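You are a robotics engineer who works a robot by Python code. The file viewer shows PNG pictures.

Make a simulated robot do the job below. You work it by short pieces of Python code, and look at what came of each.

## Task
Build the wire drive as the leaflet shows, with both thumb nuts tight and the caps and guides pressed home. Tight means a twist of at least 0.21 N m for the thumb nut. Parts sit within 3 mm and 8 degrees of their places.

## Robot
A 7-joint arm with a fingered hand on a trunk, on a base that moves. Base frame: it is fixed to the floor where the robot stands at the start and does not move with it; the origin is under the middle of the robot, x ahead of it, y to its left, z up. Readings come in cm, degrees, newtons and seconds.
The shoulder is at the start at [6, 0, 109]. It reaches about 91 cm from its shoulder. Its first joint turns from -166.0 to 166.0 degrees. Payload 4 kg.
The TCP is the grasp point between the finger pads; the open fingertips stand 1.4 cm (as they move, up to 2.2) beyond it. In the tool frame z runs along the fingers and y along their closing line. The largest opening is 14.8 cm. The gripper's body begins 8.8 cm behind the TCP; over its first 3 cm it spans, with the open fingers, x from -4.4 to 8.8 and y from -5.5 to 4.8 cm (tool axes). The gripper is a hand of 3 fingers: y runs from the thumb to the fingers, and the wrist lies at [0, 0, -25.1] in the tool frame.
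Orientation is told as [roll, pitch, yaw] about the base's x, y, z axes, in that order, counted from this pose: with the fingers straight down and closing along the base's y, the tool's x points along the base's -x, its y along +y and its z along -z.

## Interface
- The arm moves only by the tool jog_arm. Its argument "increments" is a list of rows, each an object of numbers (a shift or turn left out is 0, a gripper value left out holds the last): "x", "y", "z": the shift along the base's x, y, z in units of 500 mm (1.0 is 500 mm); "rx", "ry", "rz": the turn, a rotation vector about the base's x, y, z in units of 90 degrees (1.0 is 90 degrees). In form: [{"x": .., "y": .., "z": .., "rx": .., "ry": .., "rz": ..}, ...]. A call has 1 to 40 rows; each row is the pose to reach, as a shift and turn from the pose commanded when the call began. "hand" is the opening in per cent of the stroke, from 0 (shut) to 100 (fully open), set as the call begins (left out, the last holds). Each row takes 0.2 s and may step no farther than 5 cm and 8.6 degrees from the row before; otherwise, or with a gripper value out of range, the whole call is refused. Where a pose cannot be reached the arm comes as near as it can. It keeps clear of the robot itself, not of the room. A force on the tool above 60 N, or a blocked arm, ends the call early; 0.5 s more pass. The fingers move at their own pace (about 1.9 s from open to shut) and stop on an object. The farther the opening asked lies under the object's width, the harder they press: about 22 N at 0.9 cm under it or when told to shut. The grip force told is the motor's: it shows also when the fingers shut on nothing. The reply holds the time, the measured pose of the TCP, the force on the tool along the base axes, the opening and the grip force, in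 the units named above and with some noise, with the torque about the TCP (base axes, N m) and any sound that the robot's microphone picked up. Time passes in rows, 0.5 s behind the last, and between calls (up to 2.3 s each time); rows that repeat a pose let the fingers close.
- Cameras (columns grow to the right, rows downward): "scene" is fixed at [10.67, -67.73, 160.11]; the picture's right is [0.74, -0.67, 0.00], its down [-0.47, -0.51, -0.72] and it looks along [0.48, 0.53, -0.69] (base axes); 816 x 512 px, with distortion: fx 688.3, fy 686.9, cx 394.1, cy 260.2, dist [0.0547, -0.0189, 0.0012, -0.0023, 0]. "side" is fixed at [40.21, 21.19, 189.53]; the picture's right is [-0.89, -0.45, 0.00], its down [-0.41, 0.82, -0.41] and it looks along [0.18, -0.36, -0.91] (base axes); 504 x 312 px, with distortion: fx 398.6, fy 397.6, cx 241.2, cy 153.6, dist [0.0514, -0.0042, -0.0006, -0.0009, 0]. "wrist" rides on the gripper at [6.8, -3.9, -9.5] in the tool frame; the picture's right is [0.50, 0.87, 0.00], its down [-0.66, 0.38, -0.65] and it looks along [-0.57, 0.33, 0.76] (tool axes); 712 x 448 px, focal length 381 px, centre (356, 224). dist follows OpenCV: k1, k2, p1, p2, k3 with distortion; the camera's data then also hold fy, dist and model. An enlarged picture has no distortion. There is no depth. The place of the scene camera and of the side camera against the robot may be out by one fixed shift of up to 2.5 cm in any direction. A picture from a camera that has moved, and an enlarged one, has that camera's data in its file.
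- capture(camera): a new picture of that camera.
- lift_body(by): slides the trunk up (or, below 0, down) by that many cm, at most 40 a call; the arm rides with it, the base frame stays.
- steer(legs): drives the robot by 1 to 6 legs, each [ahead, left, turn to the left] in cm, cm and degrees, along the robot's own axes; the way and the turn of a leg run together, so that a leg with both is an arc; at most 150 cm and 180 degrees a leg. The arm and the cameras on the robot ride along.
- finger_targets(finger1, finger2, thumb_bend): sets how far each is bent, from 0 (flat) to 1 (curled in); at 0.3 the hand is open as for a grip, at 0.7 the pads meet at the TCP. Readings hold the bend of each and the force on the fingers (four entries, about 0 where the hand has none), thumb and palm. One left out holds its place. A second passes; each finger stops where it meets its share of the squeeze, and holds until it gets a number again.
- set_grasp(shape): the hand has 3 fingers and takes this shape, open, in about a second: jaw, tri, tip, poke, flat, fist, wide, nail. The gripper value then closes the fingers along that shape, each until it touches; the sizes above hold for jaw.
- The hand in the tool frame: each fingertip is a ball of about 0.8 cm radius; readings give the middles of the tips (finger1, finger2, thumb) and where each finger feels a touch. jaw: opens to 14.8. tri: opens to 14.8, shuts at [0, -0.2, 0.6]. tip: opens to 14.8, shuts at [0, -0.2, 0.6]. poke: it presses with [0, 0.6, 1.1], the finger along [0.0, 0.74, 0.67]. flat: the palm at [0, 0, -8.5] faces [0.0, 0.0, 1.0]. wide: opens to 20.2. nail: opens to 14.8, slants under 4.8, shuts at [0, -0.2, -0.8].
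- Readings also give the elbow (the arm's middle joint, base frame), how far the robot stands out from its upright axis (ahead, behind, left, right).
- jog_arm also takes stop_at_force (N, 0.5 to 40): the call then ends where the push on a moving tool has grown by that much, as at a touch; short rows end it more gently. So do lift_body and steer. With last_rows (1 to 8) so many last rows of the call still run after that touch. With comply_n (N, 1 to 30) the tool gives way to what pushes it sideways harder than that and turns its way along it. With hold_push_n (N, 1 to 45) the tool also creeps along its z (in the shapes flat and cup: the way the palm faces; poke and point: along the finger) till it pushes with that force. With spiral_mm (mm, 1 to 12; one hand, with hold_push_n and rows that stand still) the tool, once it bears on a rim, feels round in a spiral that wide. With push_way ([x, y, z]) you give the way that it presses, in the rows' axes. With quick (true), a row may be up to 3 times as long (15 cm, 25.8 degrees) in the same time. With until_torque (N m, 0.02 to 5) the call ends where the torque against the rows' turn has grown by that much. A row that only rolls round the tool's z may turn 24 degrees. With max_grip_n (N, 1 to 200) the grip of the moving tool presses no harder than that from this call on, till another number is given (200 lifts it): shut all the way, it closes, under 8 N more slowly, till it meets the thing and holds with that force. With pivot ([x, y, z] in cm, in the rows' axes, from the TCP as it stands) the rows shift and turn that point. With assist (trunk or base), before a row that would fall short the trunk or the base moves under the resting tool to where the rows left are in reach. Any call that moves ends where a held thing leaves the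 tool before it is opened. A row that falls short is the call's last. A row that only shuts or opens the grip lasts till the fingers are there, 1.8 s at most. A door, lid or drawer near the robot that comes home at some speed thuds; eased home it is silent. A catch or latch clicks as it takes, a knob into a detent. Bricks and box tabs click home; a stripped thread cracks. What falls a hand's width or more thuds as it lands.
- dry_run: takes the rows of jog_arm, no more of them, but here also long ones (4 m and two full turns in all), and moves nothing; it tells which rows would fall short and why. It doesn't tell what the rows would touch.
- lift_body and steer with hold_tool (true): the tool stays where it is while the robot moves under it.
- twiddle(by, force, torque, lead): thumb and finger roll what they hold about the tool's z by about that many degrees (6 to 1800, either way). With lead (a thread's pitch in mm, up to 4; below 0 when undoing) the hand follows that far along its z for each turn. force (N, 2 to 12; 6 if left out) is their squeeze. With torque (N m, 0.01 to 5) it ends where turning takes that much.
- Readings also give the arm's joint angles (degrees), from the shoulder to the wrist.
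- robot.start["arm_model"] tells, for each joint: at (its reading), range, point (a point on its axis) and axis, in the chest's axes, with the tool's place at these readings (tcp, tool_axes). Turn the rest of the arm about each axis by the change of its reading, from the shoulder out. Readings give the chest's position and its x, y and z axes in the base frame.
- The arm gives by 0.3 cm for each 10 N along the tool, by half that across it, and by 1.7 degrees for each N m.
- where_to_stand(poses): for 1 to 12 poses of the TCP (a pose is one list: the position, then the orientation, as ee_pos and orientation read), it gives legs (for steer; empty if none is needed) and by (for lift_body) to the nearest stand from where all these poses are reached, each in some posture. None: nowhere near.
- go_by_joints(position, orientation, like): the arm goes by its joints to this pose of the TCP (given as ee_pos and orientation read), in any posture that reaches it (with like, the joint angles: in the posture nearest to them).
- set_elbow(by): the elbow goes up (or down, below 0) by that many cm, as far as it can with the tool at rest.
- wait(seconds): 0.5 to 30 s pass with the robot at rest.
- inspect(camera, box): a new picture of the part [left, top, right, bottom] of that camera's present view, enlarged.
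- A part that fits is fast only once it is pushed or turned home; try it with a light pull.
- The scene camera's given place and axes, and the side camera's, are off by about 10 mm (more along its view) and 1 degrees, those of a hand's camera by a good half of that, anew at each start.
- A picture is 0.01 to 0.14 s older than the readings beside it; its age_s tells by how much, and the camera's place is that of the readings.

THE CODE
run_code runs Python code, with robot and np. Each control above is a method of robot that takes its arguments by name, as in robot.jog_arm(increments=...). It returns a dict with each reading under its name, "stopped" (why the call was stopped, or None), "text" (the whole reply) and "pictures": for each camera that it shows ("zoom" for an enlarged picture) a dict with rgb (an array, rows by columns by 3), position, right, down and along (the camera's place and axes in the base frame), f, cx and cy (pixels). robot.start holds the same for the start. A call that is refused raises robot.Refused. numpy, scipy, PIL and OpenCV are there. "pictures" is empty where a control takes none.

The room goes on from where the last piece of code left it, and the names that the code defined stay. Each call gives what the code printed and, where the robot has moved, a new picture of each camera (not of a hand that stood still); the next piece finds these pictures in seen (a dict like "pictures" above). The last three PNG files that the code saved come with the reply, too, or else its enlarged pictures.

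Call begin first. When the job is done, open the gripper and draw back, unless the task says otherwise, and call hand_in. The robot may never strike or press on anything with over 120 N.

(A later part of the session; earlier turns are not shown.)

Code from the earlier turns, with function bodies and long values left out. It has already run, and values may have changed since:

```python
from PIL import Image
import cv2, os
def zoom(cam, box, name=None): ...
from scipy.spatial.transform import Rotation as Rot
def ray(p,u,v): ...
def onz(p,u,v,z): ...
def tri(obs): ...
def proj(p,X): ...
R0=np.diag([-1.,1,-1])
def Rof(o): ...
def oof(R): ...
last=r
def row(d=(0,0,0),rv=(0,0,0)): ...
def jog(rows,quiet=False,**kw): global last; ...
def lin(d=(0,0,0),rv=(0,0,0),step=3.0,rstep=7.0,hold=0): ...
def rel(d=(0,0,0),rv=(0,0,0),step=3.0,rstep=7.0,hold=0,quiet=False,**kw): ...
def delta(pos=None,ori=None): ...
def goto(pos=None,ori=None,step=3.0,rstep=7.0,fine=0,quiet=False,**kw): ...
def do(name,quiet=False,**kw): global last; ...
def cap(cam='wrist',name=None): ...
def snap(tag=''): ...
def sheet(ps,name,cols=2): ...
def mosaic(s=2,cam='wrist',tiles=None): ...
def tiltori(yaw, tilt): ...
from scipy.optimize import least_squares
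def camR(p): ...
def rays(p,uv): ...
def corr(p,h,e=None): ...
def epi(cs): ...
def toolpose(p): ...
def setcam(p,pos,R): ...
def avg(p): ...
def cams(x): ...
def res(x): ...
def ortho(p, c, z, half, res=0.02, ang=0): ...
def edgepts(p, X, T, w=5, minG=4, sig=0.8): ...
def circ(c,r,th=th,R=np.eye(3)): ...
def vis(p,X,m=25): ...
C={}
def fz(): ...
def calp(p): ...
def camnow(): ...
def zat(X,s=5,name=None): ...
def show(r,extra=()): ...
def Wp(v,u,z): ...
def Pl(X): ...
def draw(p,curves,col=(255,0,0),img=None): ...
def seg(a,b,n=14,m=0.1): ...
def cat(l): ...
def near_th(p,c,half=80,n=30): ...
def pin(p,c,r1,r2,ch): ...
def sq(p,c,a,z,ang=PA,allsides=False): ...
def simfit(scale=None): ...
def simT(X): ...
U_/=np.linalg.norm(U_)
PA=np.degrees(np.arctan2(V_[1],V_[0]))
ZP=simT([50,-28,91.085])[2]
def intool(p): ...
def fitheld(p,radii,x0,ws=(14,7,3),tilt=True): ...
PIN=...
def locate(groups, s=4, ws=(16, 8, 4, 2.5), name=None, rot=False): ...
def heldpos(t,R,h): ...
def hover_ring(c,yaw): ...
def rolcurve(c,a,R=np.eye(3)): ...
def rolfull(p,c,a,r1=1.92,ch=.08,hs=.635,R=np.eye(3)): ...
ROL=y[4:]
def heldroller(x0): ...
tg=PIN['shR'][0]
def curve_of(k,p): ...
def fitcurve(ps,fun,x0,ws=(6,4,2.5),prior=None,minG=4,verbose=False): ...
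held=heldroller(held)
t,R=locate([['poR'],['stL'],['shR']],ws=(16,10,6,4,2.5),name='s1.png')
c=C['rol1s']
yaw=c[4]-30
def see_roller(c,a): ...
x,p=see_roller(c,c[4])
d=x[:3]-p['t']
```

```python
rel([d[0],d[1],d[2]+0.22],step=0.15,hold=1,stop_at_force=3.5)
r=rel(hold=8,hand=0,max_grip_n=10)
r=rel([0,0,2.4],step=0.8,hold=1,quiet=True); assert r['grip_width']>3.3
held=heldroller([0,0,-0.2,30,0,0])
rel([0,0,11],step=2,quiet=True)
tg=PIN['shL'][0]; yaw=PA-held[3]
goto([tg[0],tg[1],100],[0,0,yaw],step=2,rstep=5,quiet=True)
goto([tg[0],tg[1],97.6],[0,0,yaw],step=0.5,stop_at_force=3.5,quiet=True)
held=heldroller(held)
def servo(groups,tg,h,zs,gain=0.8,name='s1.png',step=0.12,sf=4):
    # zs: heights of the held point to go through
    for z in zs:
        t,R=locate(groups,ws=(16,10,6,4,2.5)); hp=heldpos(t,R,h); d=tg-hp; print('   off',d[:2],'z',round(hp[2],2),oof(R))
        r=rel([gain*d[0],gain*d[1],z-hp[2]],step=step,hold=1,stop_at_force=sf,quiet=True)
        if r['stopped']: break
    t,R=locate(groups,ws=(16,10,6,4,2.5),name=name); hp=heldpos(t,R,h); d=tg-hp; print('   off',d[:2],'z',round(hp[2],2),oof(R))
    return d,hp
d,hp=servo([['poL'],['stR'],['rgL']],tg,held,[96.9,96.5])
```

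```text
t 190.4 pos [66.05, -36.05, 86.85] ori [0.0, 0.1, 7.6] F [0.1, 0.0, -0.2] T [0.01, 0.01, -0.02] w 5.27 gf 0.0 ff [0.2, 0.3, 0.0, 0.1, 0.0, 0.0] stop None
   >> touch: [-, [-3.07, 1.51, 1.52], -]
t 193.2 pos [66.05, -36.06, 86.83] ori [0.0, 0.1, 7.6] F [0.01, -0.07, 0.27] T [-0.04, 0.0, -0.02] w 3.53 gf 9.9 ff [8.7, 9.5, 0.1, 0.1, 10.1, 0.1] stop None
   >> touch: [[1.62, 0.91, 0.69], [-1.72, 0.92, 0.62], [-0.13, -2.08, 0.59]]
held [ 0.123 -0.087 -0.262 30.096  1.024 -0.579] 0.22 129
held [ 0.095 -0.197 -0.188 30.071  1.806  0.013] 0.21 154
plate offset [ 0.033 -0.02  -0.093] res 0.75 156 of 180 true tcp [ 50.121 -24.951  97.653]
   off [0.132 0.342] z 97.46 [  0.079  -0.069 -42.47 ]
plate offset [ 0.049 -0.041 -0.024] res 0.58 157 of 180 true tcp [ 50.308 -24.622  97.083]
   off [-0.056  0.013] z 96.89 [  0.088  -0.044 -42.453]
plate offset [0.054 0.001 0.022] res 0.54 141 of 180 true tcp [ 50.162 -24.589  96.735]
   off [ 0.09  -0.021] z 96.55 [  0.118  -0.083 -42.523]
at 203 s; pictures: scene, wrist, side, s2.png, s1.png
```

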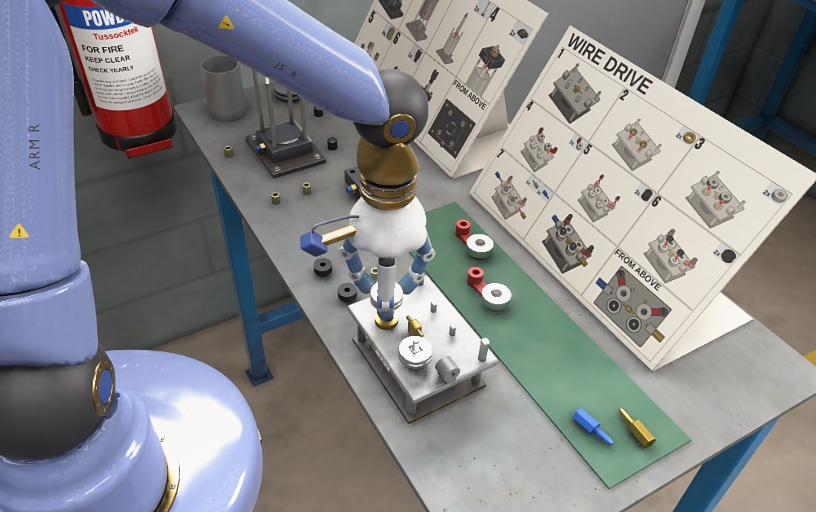

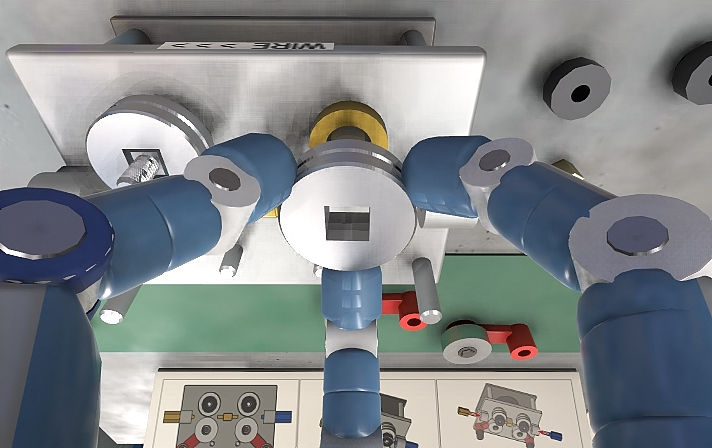

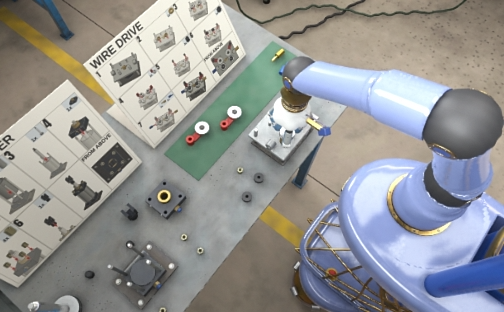

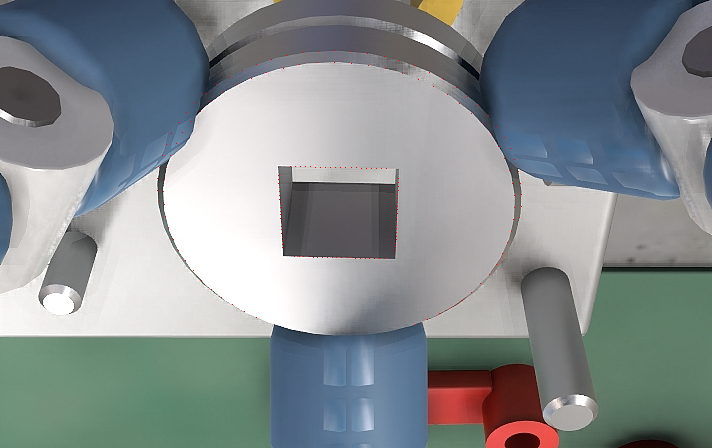

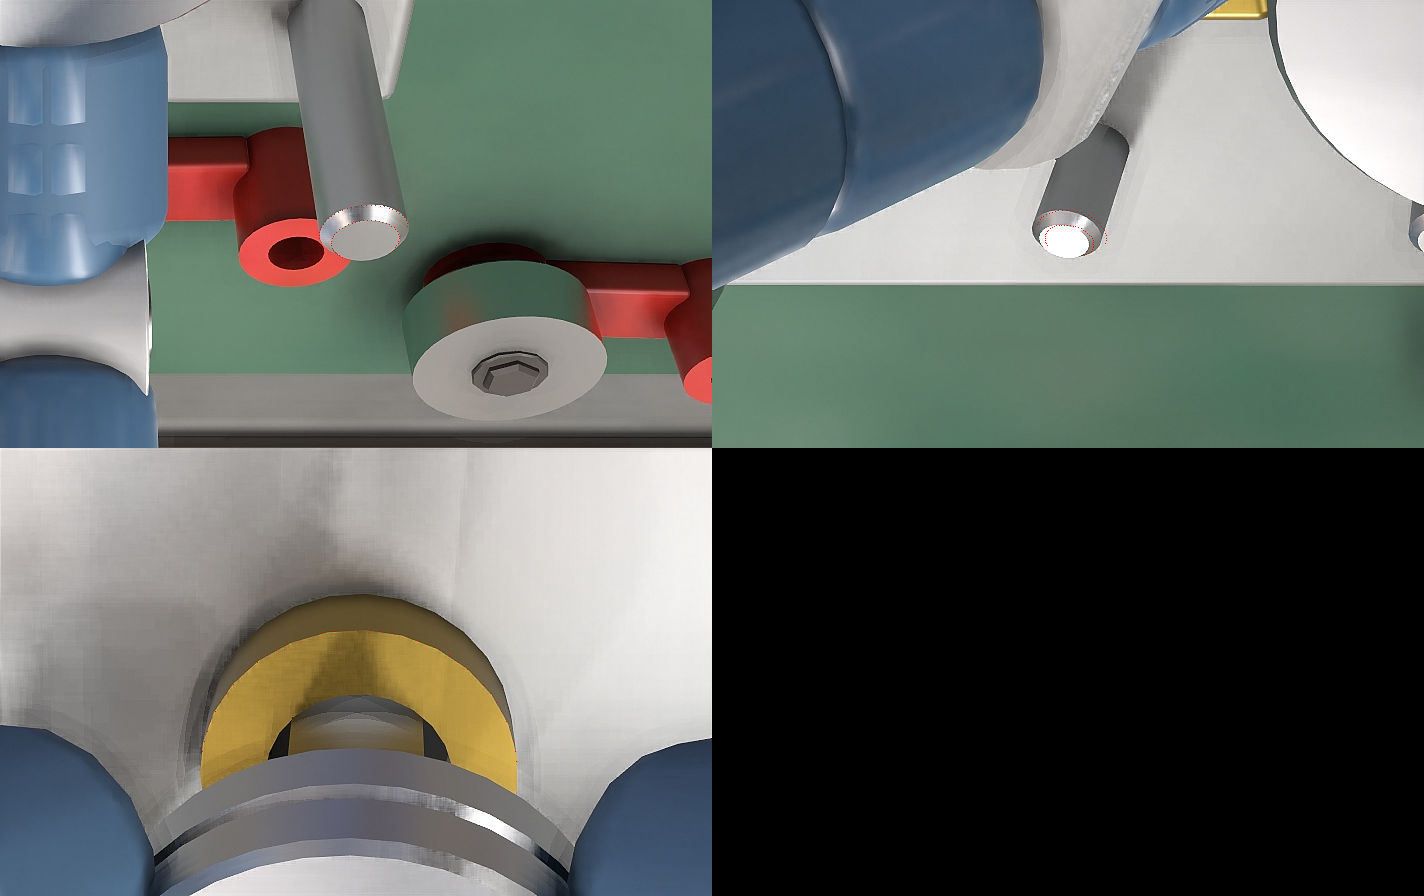

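```python
held=heldroller(held)
d,hp=servo([['poL'],['stR'],['rgL']],tg,held,[95.7,94.85])
held=heldroller(held)
t,R=locate([['poL'],['stR'],['shL']],ws=(16,10,6,4,2.5),name='s1.png')
d=tg-heldpos(t,R,held); print(d,oof(R),PA-held[3])
if np.linalg.norm(d[:2])<0.2:
    r=rel([.7*d[0],.7*d[1],-1.9],step=0.1,stop_at_force=5)
    held=heldroller(held)
    t,R=locate([['poL'],['stR'],['shL']],ws=(16,10,6,4,2.5),name='s1.png')
    print(heldpos(t,R,held),tg,ZP+2.2)
```

```text
held [ 0.09  -0.182 -0.192 30.472  1.596 -0.126] 0.24 158
plate offset [0.052 0.    0.024] res 0.54 142 of 180 true tcp [ 50.164 -24.588  96.733]
   off [ 0.083 -0.036] z 96.54 [  0.118  -0.083 -42.523]
plate offset [ 0.159 -0.044 -0.04 ] res 0.61 137 of 180 true tcp [ 50.297 -24.582  95.823]
   off [-0.051 -0.042] z 95.63 [  0.081  -0.12  -42.506]
plate offset [0.084 0.007 0.059] res 0.59 146 of 180 true tcp [ 50.297 -24.728  95.043]
   off [-0.05   0.104] z 94.85 [  0.084  -0.104 -42.51 ]
held [ 0.078 -0.142 -0.176 30.501  0.82  -0.128] 0.21 165
plate offset [0.052 0.026 0.066] res 0.67 197 of 210 true tcp [ 50.328 -24.746  95.037]
[-0.1    0.084 -0.041] [  0.084  -0.104 -42.51 ] -42.76580317912071
t 211.2 pos [50.37, -24.67, 93.46] ori [0.1, -0.1, -42.5] F [-1.1, 0.4, 0.0] T [0.04, 0.01, 0.04] w 3.54 gf 9.6 ff [7.4, 9.2, 0.1, 0.0, 11.7, 0.1] stop stopped in row 20: the force on the tool changed by as much as was asked; the commanded pose now lies on the row's line, as far along as the tool got
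   >> touch: [[1.65, 0.93, 0.59], [-1.79, 0.9, 0.63], [-0.02, -2.2, 0.48]]
   >> stopped in row 20: the force on the tool changed by as much as was asked; the commanded pose now lies on the row's line, as far along as the tool got
held [ 0.082 -0.127 -0.21  30.24  -0.233 -0.129] 0.18 160
plate offset [ 0.069  0.059 -0.034] res 0.6 180 of 210 true tcp [ 50.273 -24.693  93.517]
[ 50.248 -24.843  93.307] [ 50.19  -24.819  94.82 ] 93.31563757414388
at 211 s; pictures: scene, wrist, side, s2.png, s1.png
```

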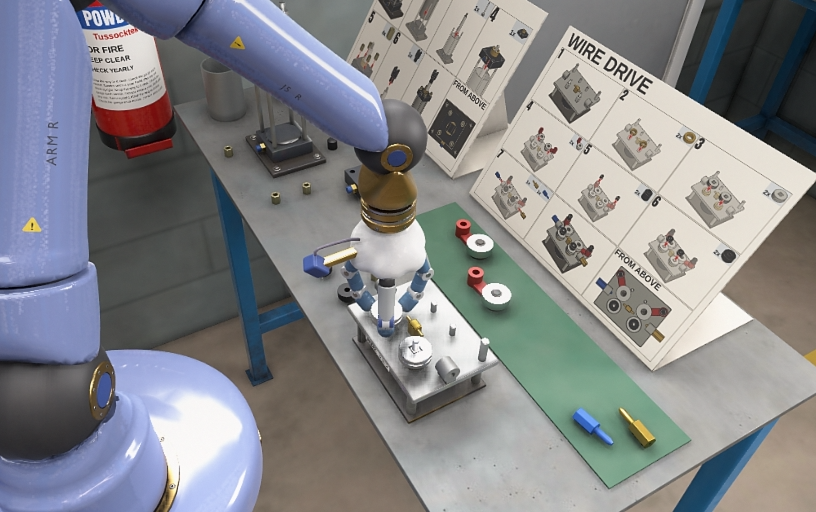

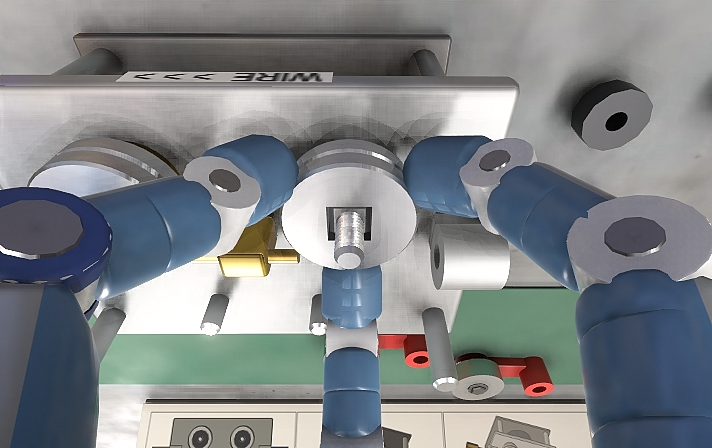

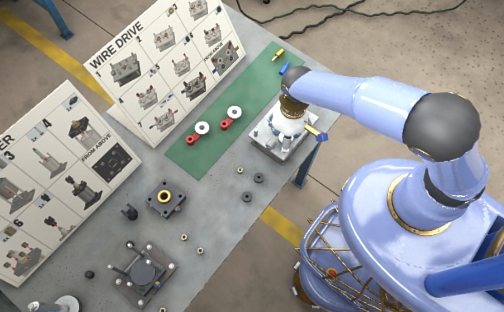

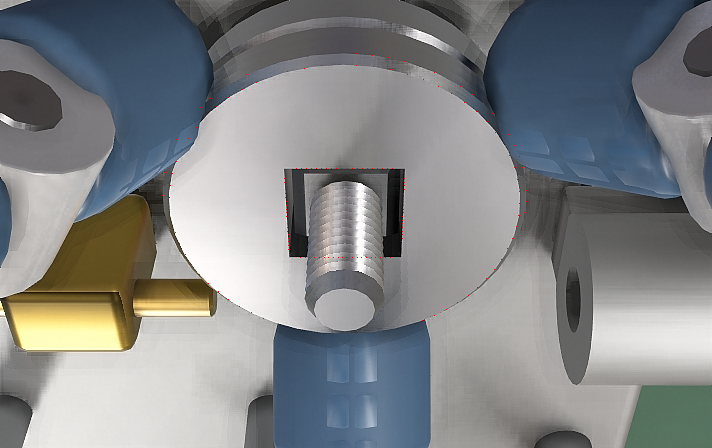

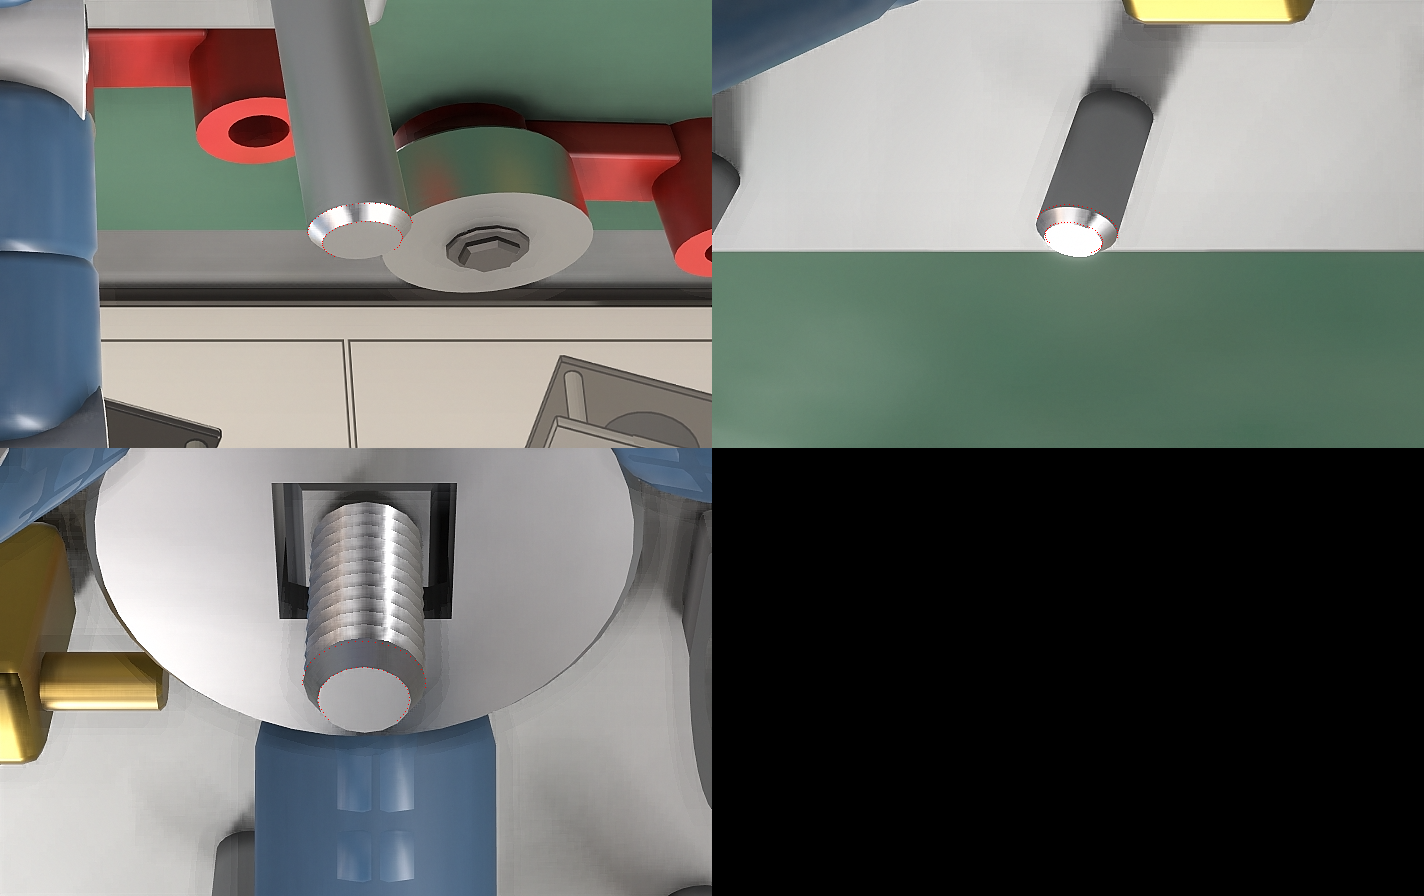

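```python
rel(hold=5,hand=34)
rel([0,0,8],step=1.5,stop_at_force=5)
goto(Wp(17,-6,101),[0,0,PA-30],hand=70)
def leaf(u,s): 
    a=np.arctan(0.578); return Wp(28.32+s*np.sin(a),u,85+s*np.cos(a))
p=zat(leaf(-9,6),2.5)
us=np.arange(0,-18,-0.02); ss=np.arange(13,0,-0.02)
X=np.array([[leaf(0,s)] for s in ss])+us[None,:,None]*U_
uv=(proj(p,X.reshape(-1,3))-0.5).reshape(len(ss),len(us),2).astype(np.float32)
Image.fromarray(cv2.remap(p['rgb'],uv[...,0],uv[...,1],cv2.INTER_CUBIC)).save('s1.png')
```

```text
t 213.4 pos [50.42, -24.74, 93.44] ori [0.1, -0.1, -42.5] F [-0.32, 0.0, 0.07] T [0.02, 0.01, 0.02] w 5.16 gf 0.0 ff [0.0, 0.0, 0.0, 0.0, 0.0, 0.0] stop None
t 217.1 pos [50.28, -24.87, 101.44] ori [0.2, -0.1, -42.5] F [1.0, -0.7, 0.4] T [0.02, 0.0, 0.04] w 5.16 gf 0.1 ff [0.0, 0.0, 0.1, 0.0, 0.0, 0.0] stop None
t 219.2 pos [64.81, -37.43, 100.89] ori [0.1, 0.0, -42.5] F [1.3, 0.1, 0.0] T [-0.01, 0.02, 0.01] w 10.01 gf 0.0 ff [0.0, 0.0, 0.0, 0.0, 0.1, 0.0] stop None
at 219 s; pictures: scene, wrist, side, s1.png
```

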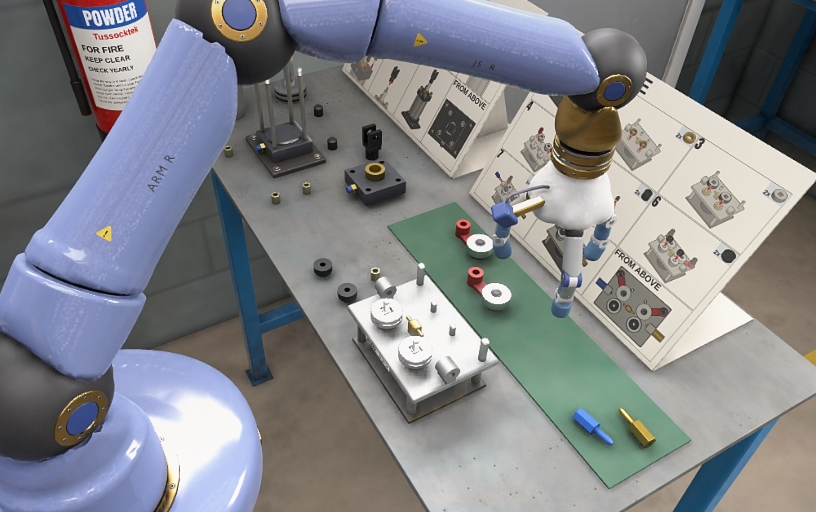

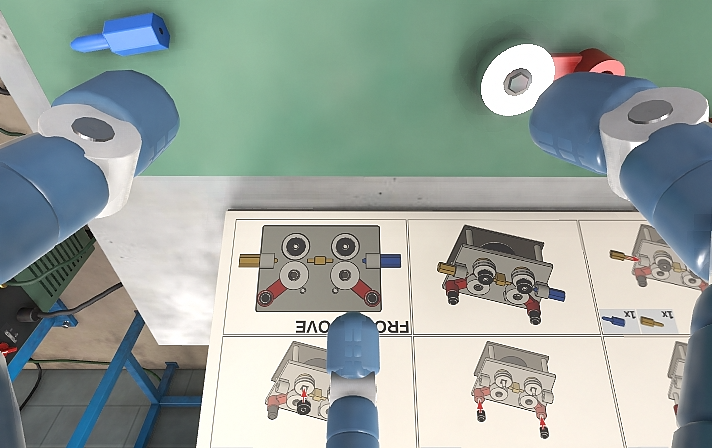

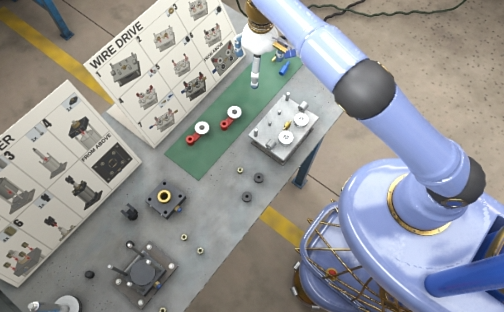

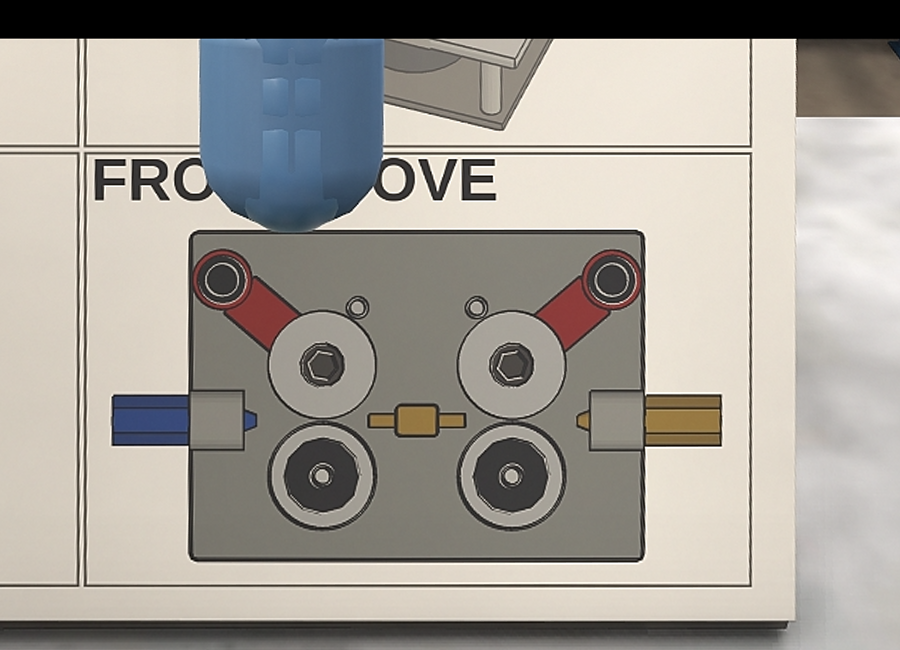

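```python
def armcurve(p,c,a,R=np.eye(3),L=4.86):
    c=np.array(c); w=c+R@np.array([L*np.cos(np.radians(a)),L*np.sin(np.radians(a)),0])
    return cat([circ(c,1.1,R=R),circ(c,.525,R=R),circ(w,2.0,R=R)])
def see_arm(c,a):
    w=np.array(c[:3])+2.6*np.array([np.cos(np.radians(a)),np.sin(np.radians(a)),0])
    p=zat(w,2)
    x,e,n=fitcurve([p],lambda x,p:armcurve(p,x[:3],x[3]),np.r_[c[:3],a],ws=(12,8,5,3,2),prior=[1,1,.1,20]); print('arm',x,e,n,p['t'])
    Image.fromarray(draw(p,[armcurve(p,x[:3],x[3])[0]])).save('s2.png')
    return x,p
def ang(a,b): return np.degrees(np.arctan2(b[1]-a[1],b[0]-a[0]))
print(np.linalg.norm(C['hub2'][:2]-C['wh2'][:2]),np.linalg.norm(C['hub1'][:2]-C['wh1'][:2]))
c=C['hub2']; a=ang(c,C['wh2']); yaw=a+30
goto([c[0],c[1],99],[0,0,yaw],quiet=True,hand=24)
goto([c[0],c[1],90],[0,0,yaw],step=1.5,stop_at_force=5)
x,p=see_arm(c,a); d=x[:3]-p['t']
rel([d[0],d[1],d[2]+0.6],step=0.4,hold=1,stop_at_force=3.5)
x,p=see_arm(c,a); d=x[:3]-p['t']; print(d)
```

```text
4.858436960072357 4.856885293605199
t 224.8 pos [68.44, -23.68, 90.02] ori [0.2, 0.0, -70.6] F [0.0, 0.3, 0.3] T [0.06, 0.01, -0.01] w 3.36 gf 0.1 ff [0.0, 0.0, 0.0, 0.0, 0.0, 0.0] stop None
arm [  68.416  -23.817   87.466 -100.841] 0.25 182 [ 68.362 -23.696  90.027]
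t 226.2 pos [68.34, -23.79, 88.03] ori [0.2, 0.0, -70.6] F [-0.4, 0.2, -1.2] T [0.0, 0.0, 0.03] w 3.36 gf 0.2 ff [0.0, 0.0, 0.1, 0.1, 0.0, 0.0] stop None
arm [  68.362  -23.771   87.482 -100.873] 0.24 192 [ 68.387 -23.745  88.041]
[-0.025 -0.026 -0.559]
at 226 s; pictures: scene, wrist, side, s2.png
```

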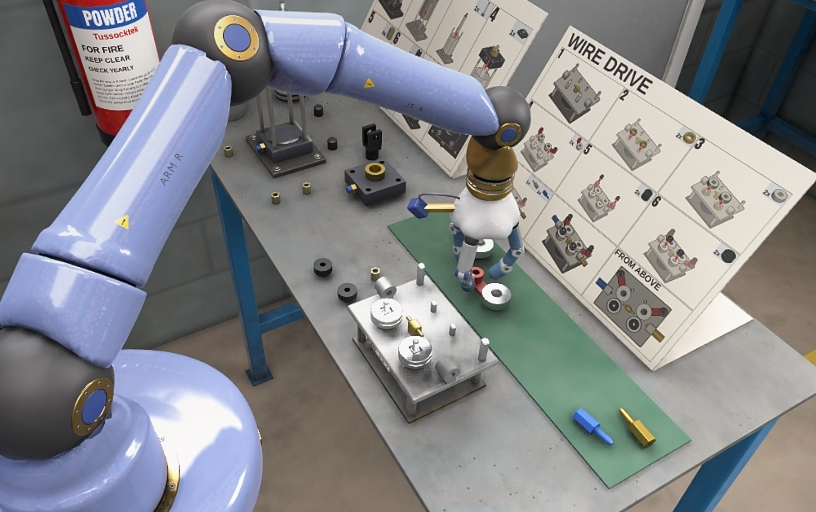

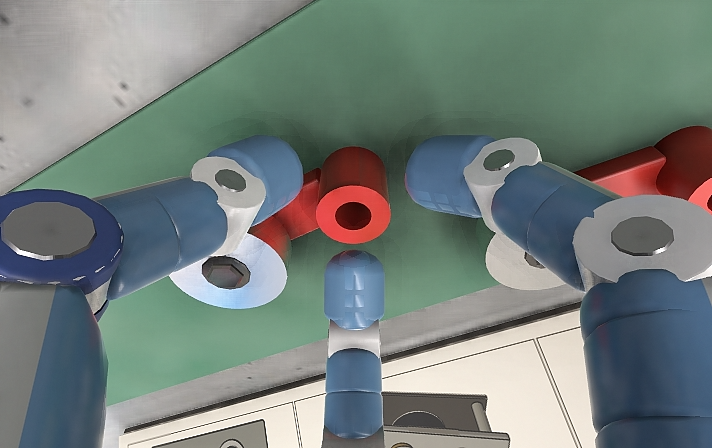

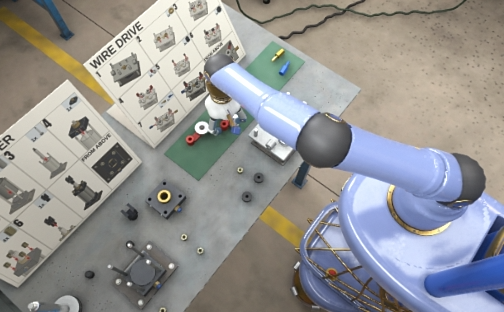

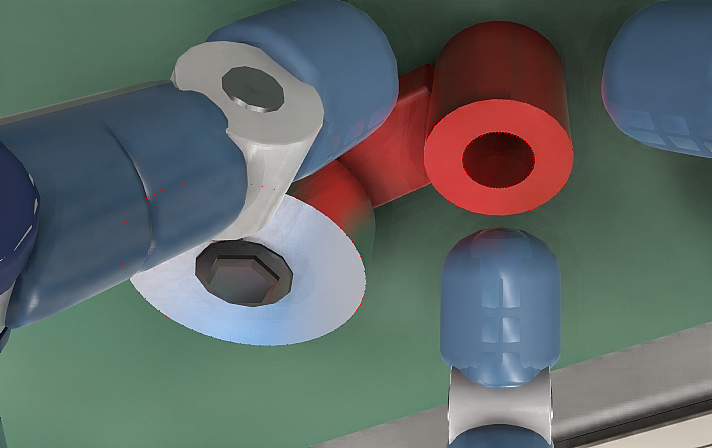

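```python
rel([d[0],d[1],d[2]-0.1],step=0.15,hold=1,stop_at_force=3.5)
r=rel(hold=8,hand=0,max_grip_n=20); print(r['fingertips'])
r=rel([0,0,1.0],step=0.25,hold=1)
def heldarm(x0,ws=(14,8,5,3,2)):
    R=Rof(last['orientation'])@R0; a=np.radians(x0[3])
    q=intool(zat(np.array(last['ee_pos'])+R@np.array([2.4*np.cos(a),2.4*np.sin(a),0]),1.8))
    f=lambda x,p:armcurve(p,x[:3],x[3],R=Rot.from_rotvec([x[4],x[5],0],degrees=True).as_matrix())
    x,e,n=fitcurve([q],f,x0,ws=ws,prior=[1,1,1,20,5,5]); print('held',x,e,n)
    Image.fromarray(draw(q,[f(x,q)[0]])).save('s2.png'); return x
held=heldarm([0,0,0.1,-30,0,0])
do('wait',seconds=3,quiet=True)
held=heldarm(held)
```

```text
t 227.6 pos [68.48, -23.92, 87.25] ori [0.2, 0.0, -70.6] F [0.2, -0.7, -0.2] T [0.0, -0.03, 0.0] w 3.36 gf 0.1 ff [0.0, 0.1, 0.0, 0.1, 0.0, 0.0] stop None
t 230.0 pos [68.37, -23.94, 87.23] ori [0.2, 0.0, -70.5] F [0.07, 0.01, 0.18] T [-0.01, -0.03, 0.0] w 1.63 gf 19.8 ff [20.0, 18.4, 0.1, 0.0, 17.1, 0.0] stop None
   >> touch: [[1.04, 0.77, 0.52], [-0.9, 0.63, 0.61], [0.09, -0.92, 0.5]]
[[1.47, 0.92, 0.56], [-1.4, 0.73, 0.51], [-0.09, -1.44, 0.48]]
t 231.1 pos [68.21, -24.06, 88.3] ori [0.2, 0.1, -70.6] F [-0.7, 0.8, -1.4] T [0.03, -0.01, -0.04] w 1.65 gf 20.4 ff [20.8, 17.6, 0.0, 0.0, 17.2, 0.0] stop None
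   >> touch: [[1.16, 0.7, 0.55], [-0.89, 0.63, 0.58], [0.09, -0.91, 0.55]]
held [ -0.077   0.161   0.266 -31.477  -0.214   1.463] 0.26 185
held [ -0.081   0.18    0.271 -31.409   0.58    1.858] 0.25 185
at 234 s; pictures: scene, wrist, side, s2.png
```

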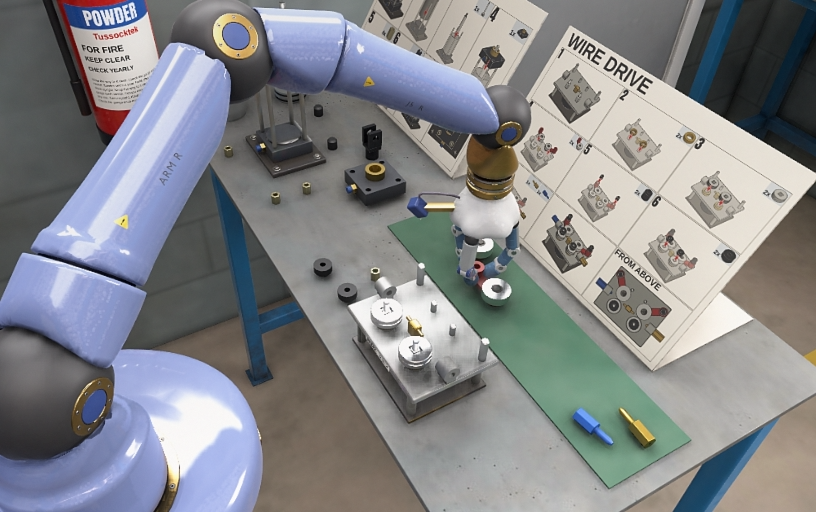

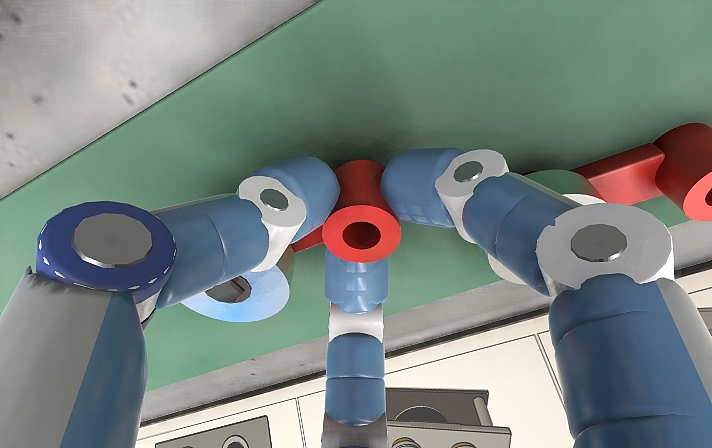

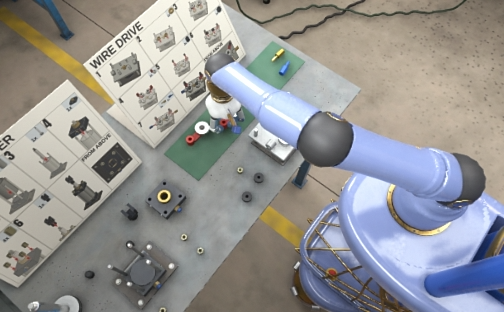

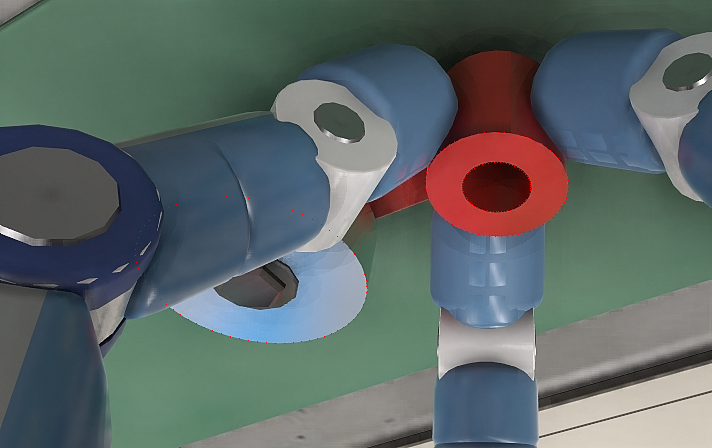

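```python
def droop(h): a=np.radians(h[3]); return -np.sin(a)*h[4]+np.cos(a)*h[5], np.cos(a)*h[4]+np.sin(a)*h[5]
print(droop(held))
rel([0,0,11],step=3,quiet=True)
tg=PIN['poL'][0]; aL=ang(tg,Wp(4.1,3.5,0)); yaw=aL-held[3]; print(aL,yaw)
goto([tg[0],tg[1],98.5],[0,0,yaw],step=2.5,rstep=7)
held=heldarm(held); print(droop(held))
t,R=locate([['shL'],['shR'],['poL'],['stR']],ws=(16,10,6,4,2.5),name='s1.png')
```

```text
(np.float64(1.8877259909204476), np.float64(-0.4729447167389715))
-142.67456088216986 -111.2653071311646
t 237.2 pos [57.78, -22.83, 98.6] ori [-0.2, 0.3, -111.4] F [-0.3, -0.1, -2.6] T [0.07, -0.04, -0.01] w 1.61 gf 20.0 ff [22.4, 19.9, 0.0, 0.1, 14.6, 0.0] stop None
   >> touch: [[1.04, 0.8, 0.61], [-0.85, 0.7, 0.51], [0.06, -0.8, 0.52]]
held [ -0.05    0.196   0.245 -32.52    1.329   2.184] 0.25 181
(np.float64(2.55581646021529), np.float64(-0.05306982256378734))
plate offset [-0.035 -0.011  0.028] res 0.39 155 of 280 true tcp [ 57.885 -22.854  98.533]
at 237 s; pictures: scene, wrist, side, s2.png, s1.png
```

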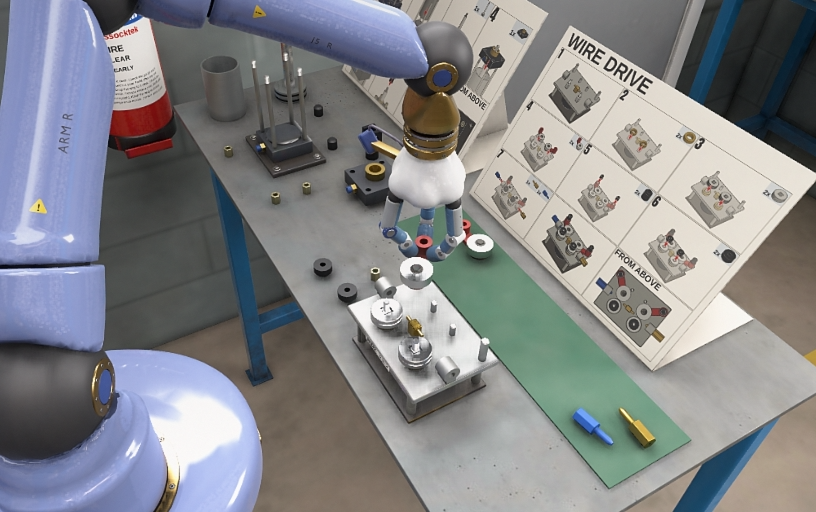

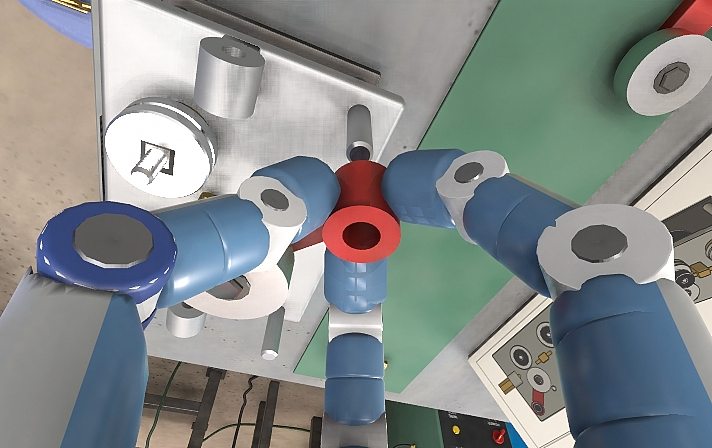

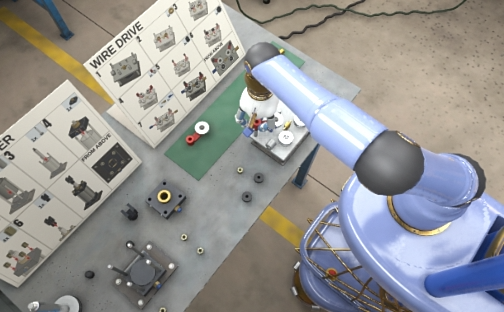

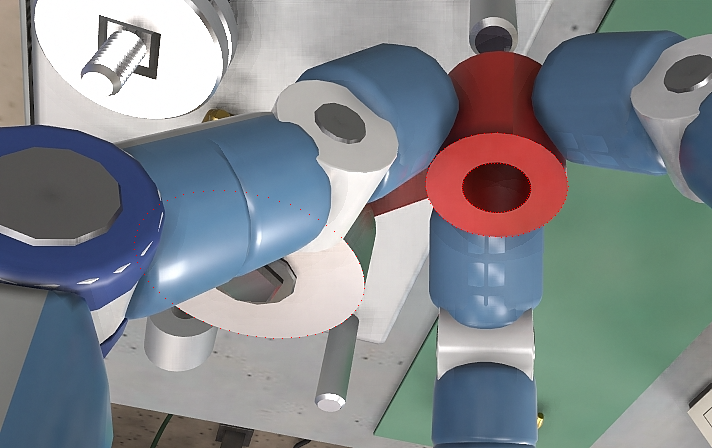

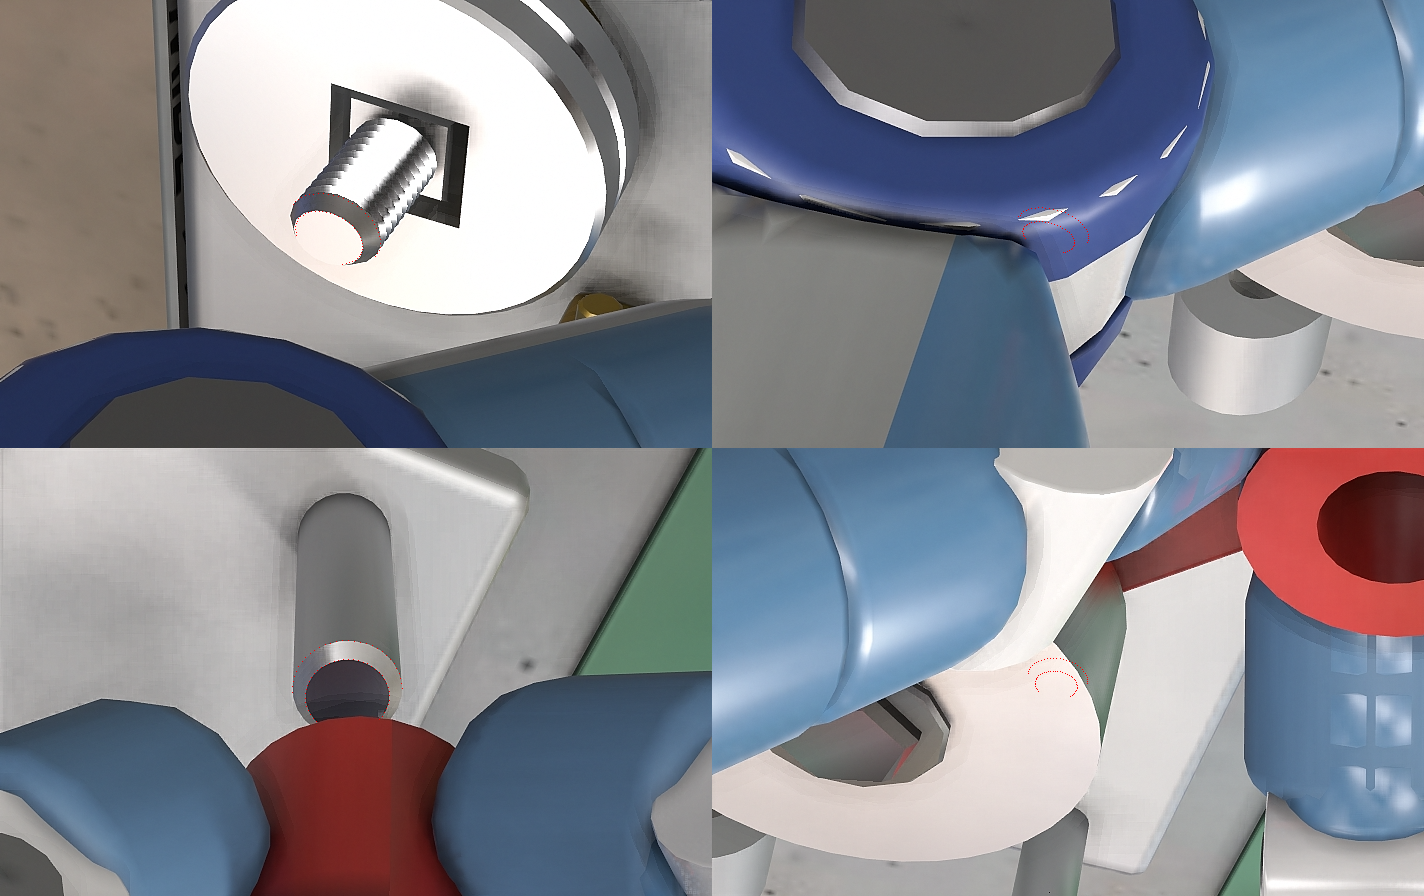

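```python
_cf2=curve_of
def cyl_sil(p,c,r,z0,z1,n=14):
    d=p['position'][:2]-c[:2]; D=np.linalg.norm(d); a=np.arctan2(d[1],d[0]); b=np.arccos(r/D)
    return [seg([c[0]+r*np.cos(a+s*b),c[1]+r*np.sin(a+s*b),z0],[c[0]+r*np.cos(a+s*b),c[1]+r*np.sin(a+s*b),z1],n) for s in(-1,1)]
def curve_of(k,p):
    if k in('pbL','pbR'):
        c=PIN['po'+k[2]][0].copy(); c[2]=ZP
        return cat([circ(c,.5,near_th(p,c,70,30))]+cyl_sil(p,c,.497,ZP,ZP+2))
    if k in('roL','roR'):
        c=PIN['sh'+k[2]][0].copy(); c[2]=ZP+2.2; return circ(c,1.92)
    return _cf2(k,p)
def Rz(a): return Rot.from_euler('z',a,degrees=True).as_matrix()
def Ry(a): return Rot.from_euler('y',a,degrees=True).as_matrix()
def Rx(a): return Rot.from_euler('x',a,degrees=True).as_matrix()
def partR(h): return Rot.from_rotvec([h[4],h[5],0],degrees=True).as_matrix()@Rz(h[3])
def arm_state(t,R,h):
    Rp=R@R0@partR(h); top=heldpos(t,R,h); bot=top-2.2*Rp[:,2]; wh=top+4.86*Rp[:,0]
    print('   bore bottom off',(tg-bot)[:2],'z',round(bot[2],2),'| top off',(tg-top)[:2],'| wheel',Pl(wh),'| part rpy',Rot.from_matrix(Rp).as_euler('xyz',degrees=True))
    return Rp,bot
def arm_move(t,R,h,aim,z,extra=0.5,step=0.3,gain=1.0,sf=4,turn=True):
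    Rp,bot=arm_state(t,R,h)
    dR=Rz(aim)@Ry(-extra)@Rp.T if turn else np.eye(3)
    nb=t+dR@(bot-t); d=np.r_[gain*(tg-nb)[:2],z-nb[2]]
    return rel(d,Rot.from_matrix(dR).as_rotvec(degrees=True),step=step,rstep=2,hold=1,stop_at_force=sf)
arm_move(t,R,held,aL,95.3,extra=1.0)
held=heldarm(held)
t,R=locate([['shL'],['pbL'],['poR']],ws=(16,10,6,4,2.5),name='s1.png')
_=arm_state(t,R,held)
```

```text
bore bottom off [-0.104  0.064] z 96.58 | top off [-0.024  0.137] | wheel [ 4.08   3.442 98.543] | part rpy [  -0.296    2.785 -143.863]
t 238.7 pos [58.28, -22.72, 97.34] ori [-1.9, -3.1, -110.2] F [0.4, 0.2, -0.8] T [0.02, -0.07, 0.01] w 1.61 gf 19.8 ff [22.4, 19.8, 0.1, 0.1, 14.4, 0.0] stop None
   >> touch: [[0.98, 0.8, 0.62], [-0.91, 0.72, 0.49], [0.11, -1.0, 0.55]]
held [ -0.054   0.196   0.251 -32.549   1.302   2.261] 0.25 183
plate offset [ 0.039 -0.032  0.027] res 0.42 185 of 198 true tcp [ 58.196 -22.698  97.237]
   bore bottom off [-0.315 -0.016] z 95.28 | top off [-0.35  -0.038] | wheel [ 4.424  3.62  97.57 ] | part rpy [  -0.084   -1.078 -142.829]
at 239 s; pictures: scene, wrist, side, s2.png, s1.png
```

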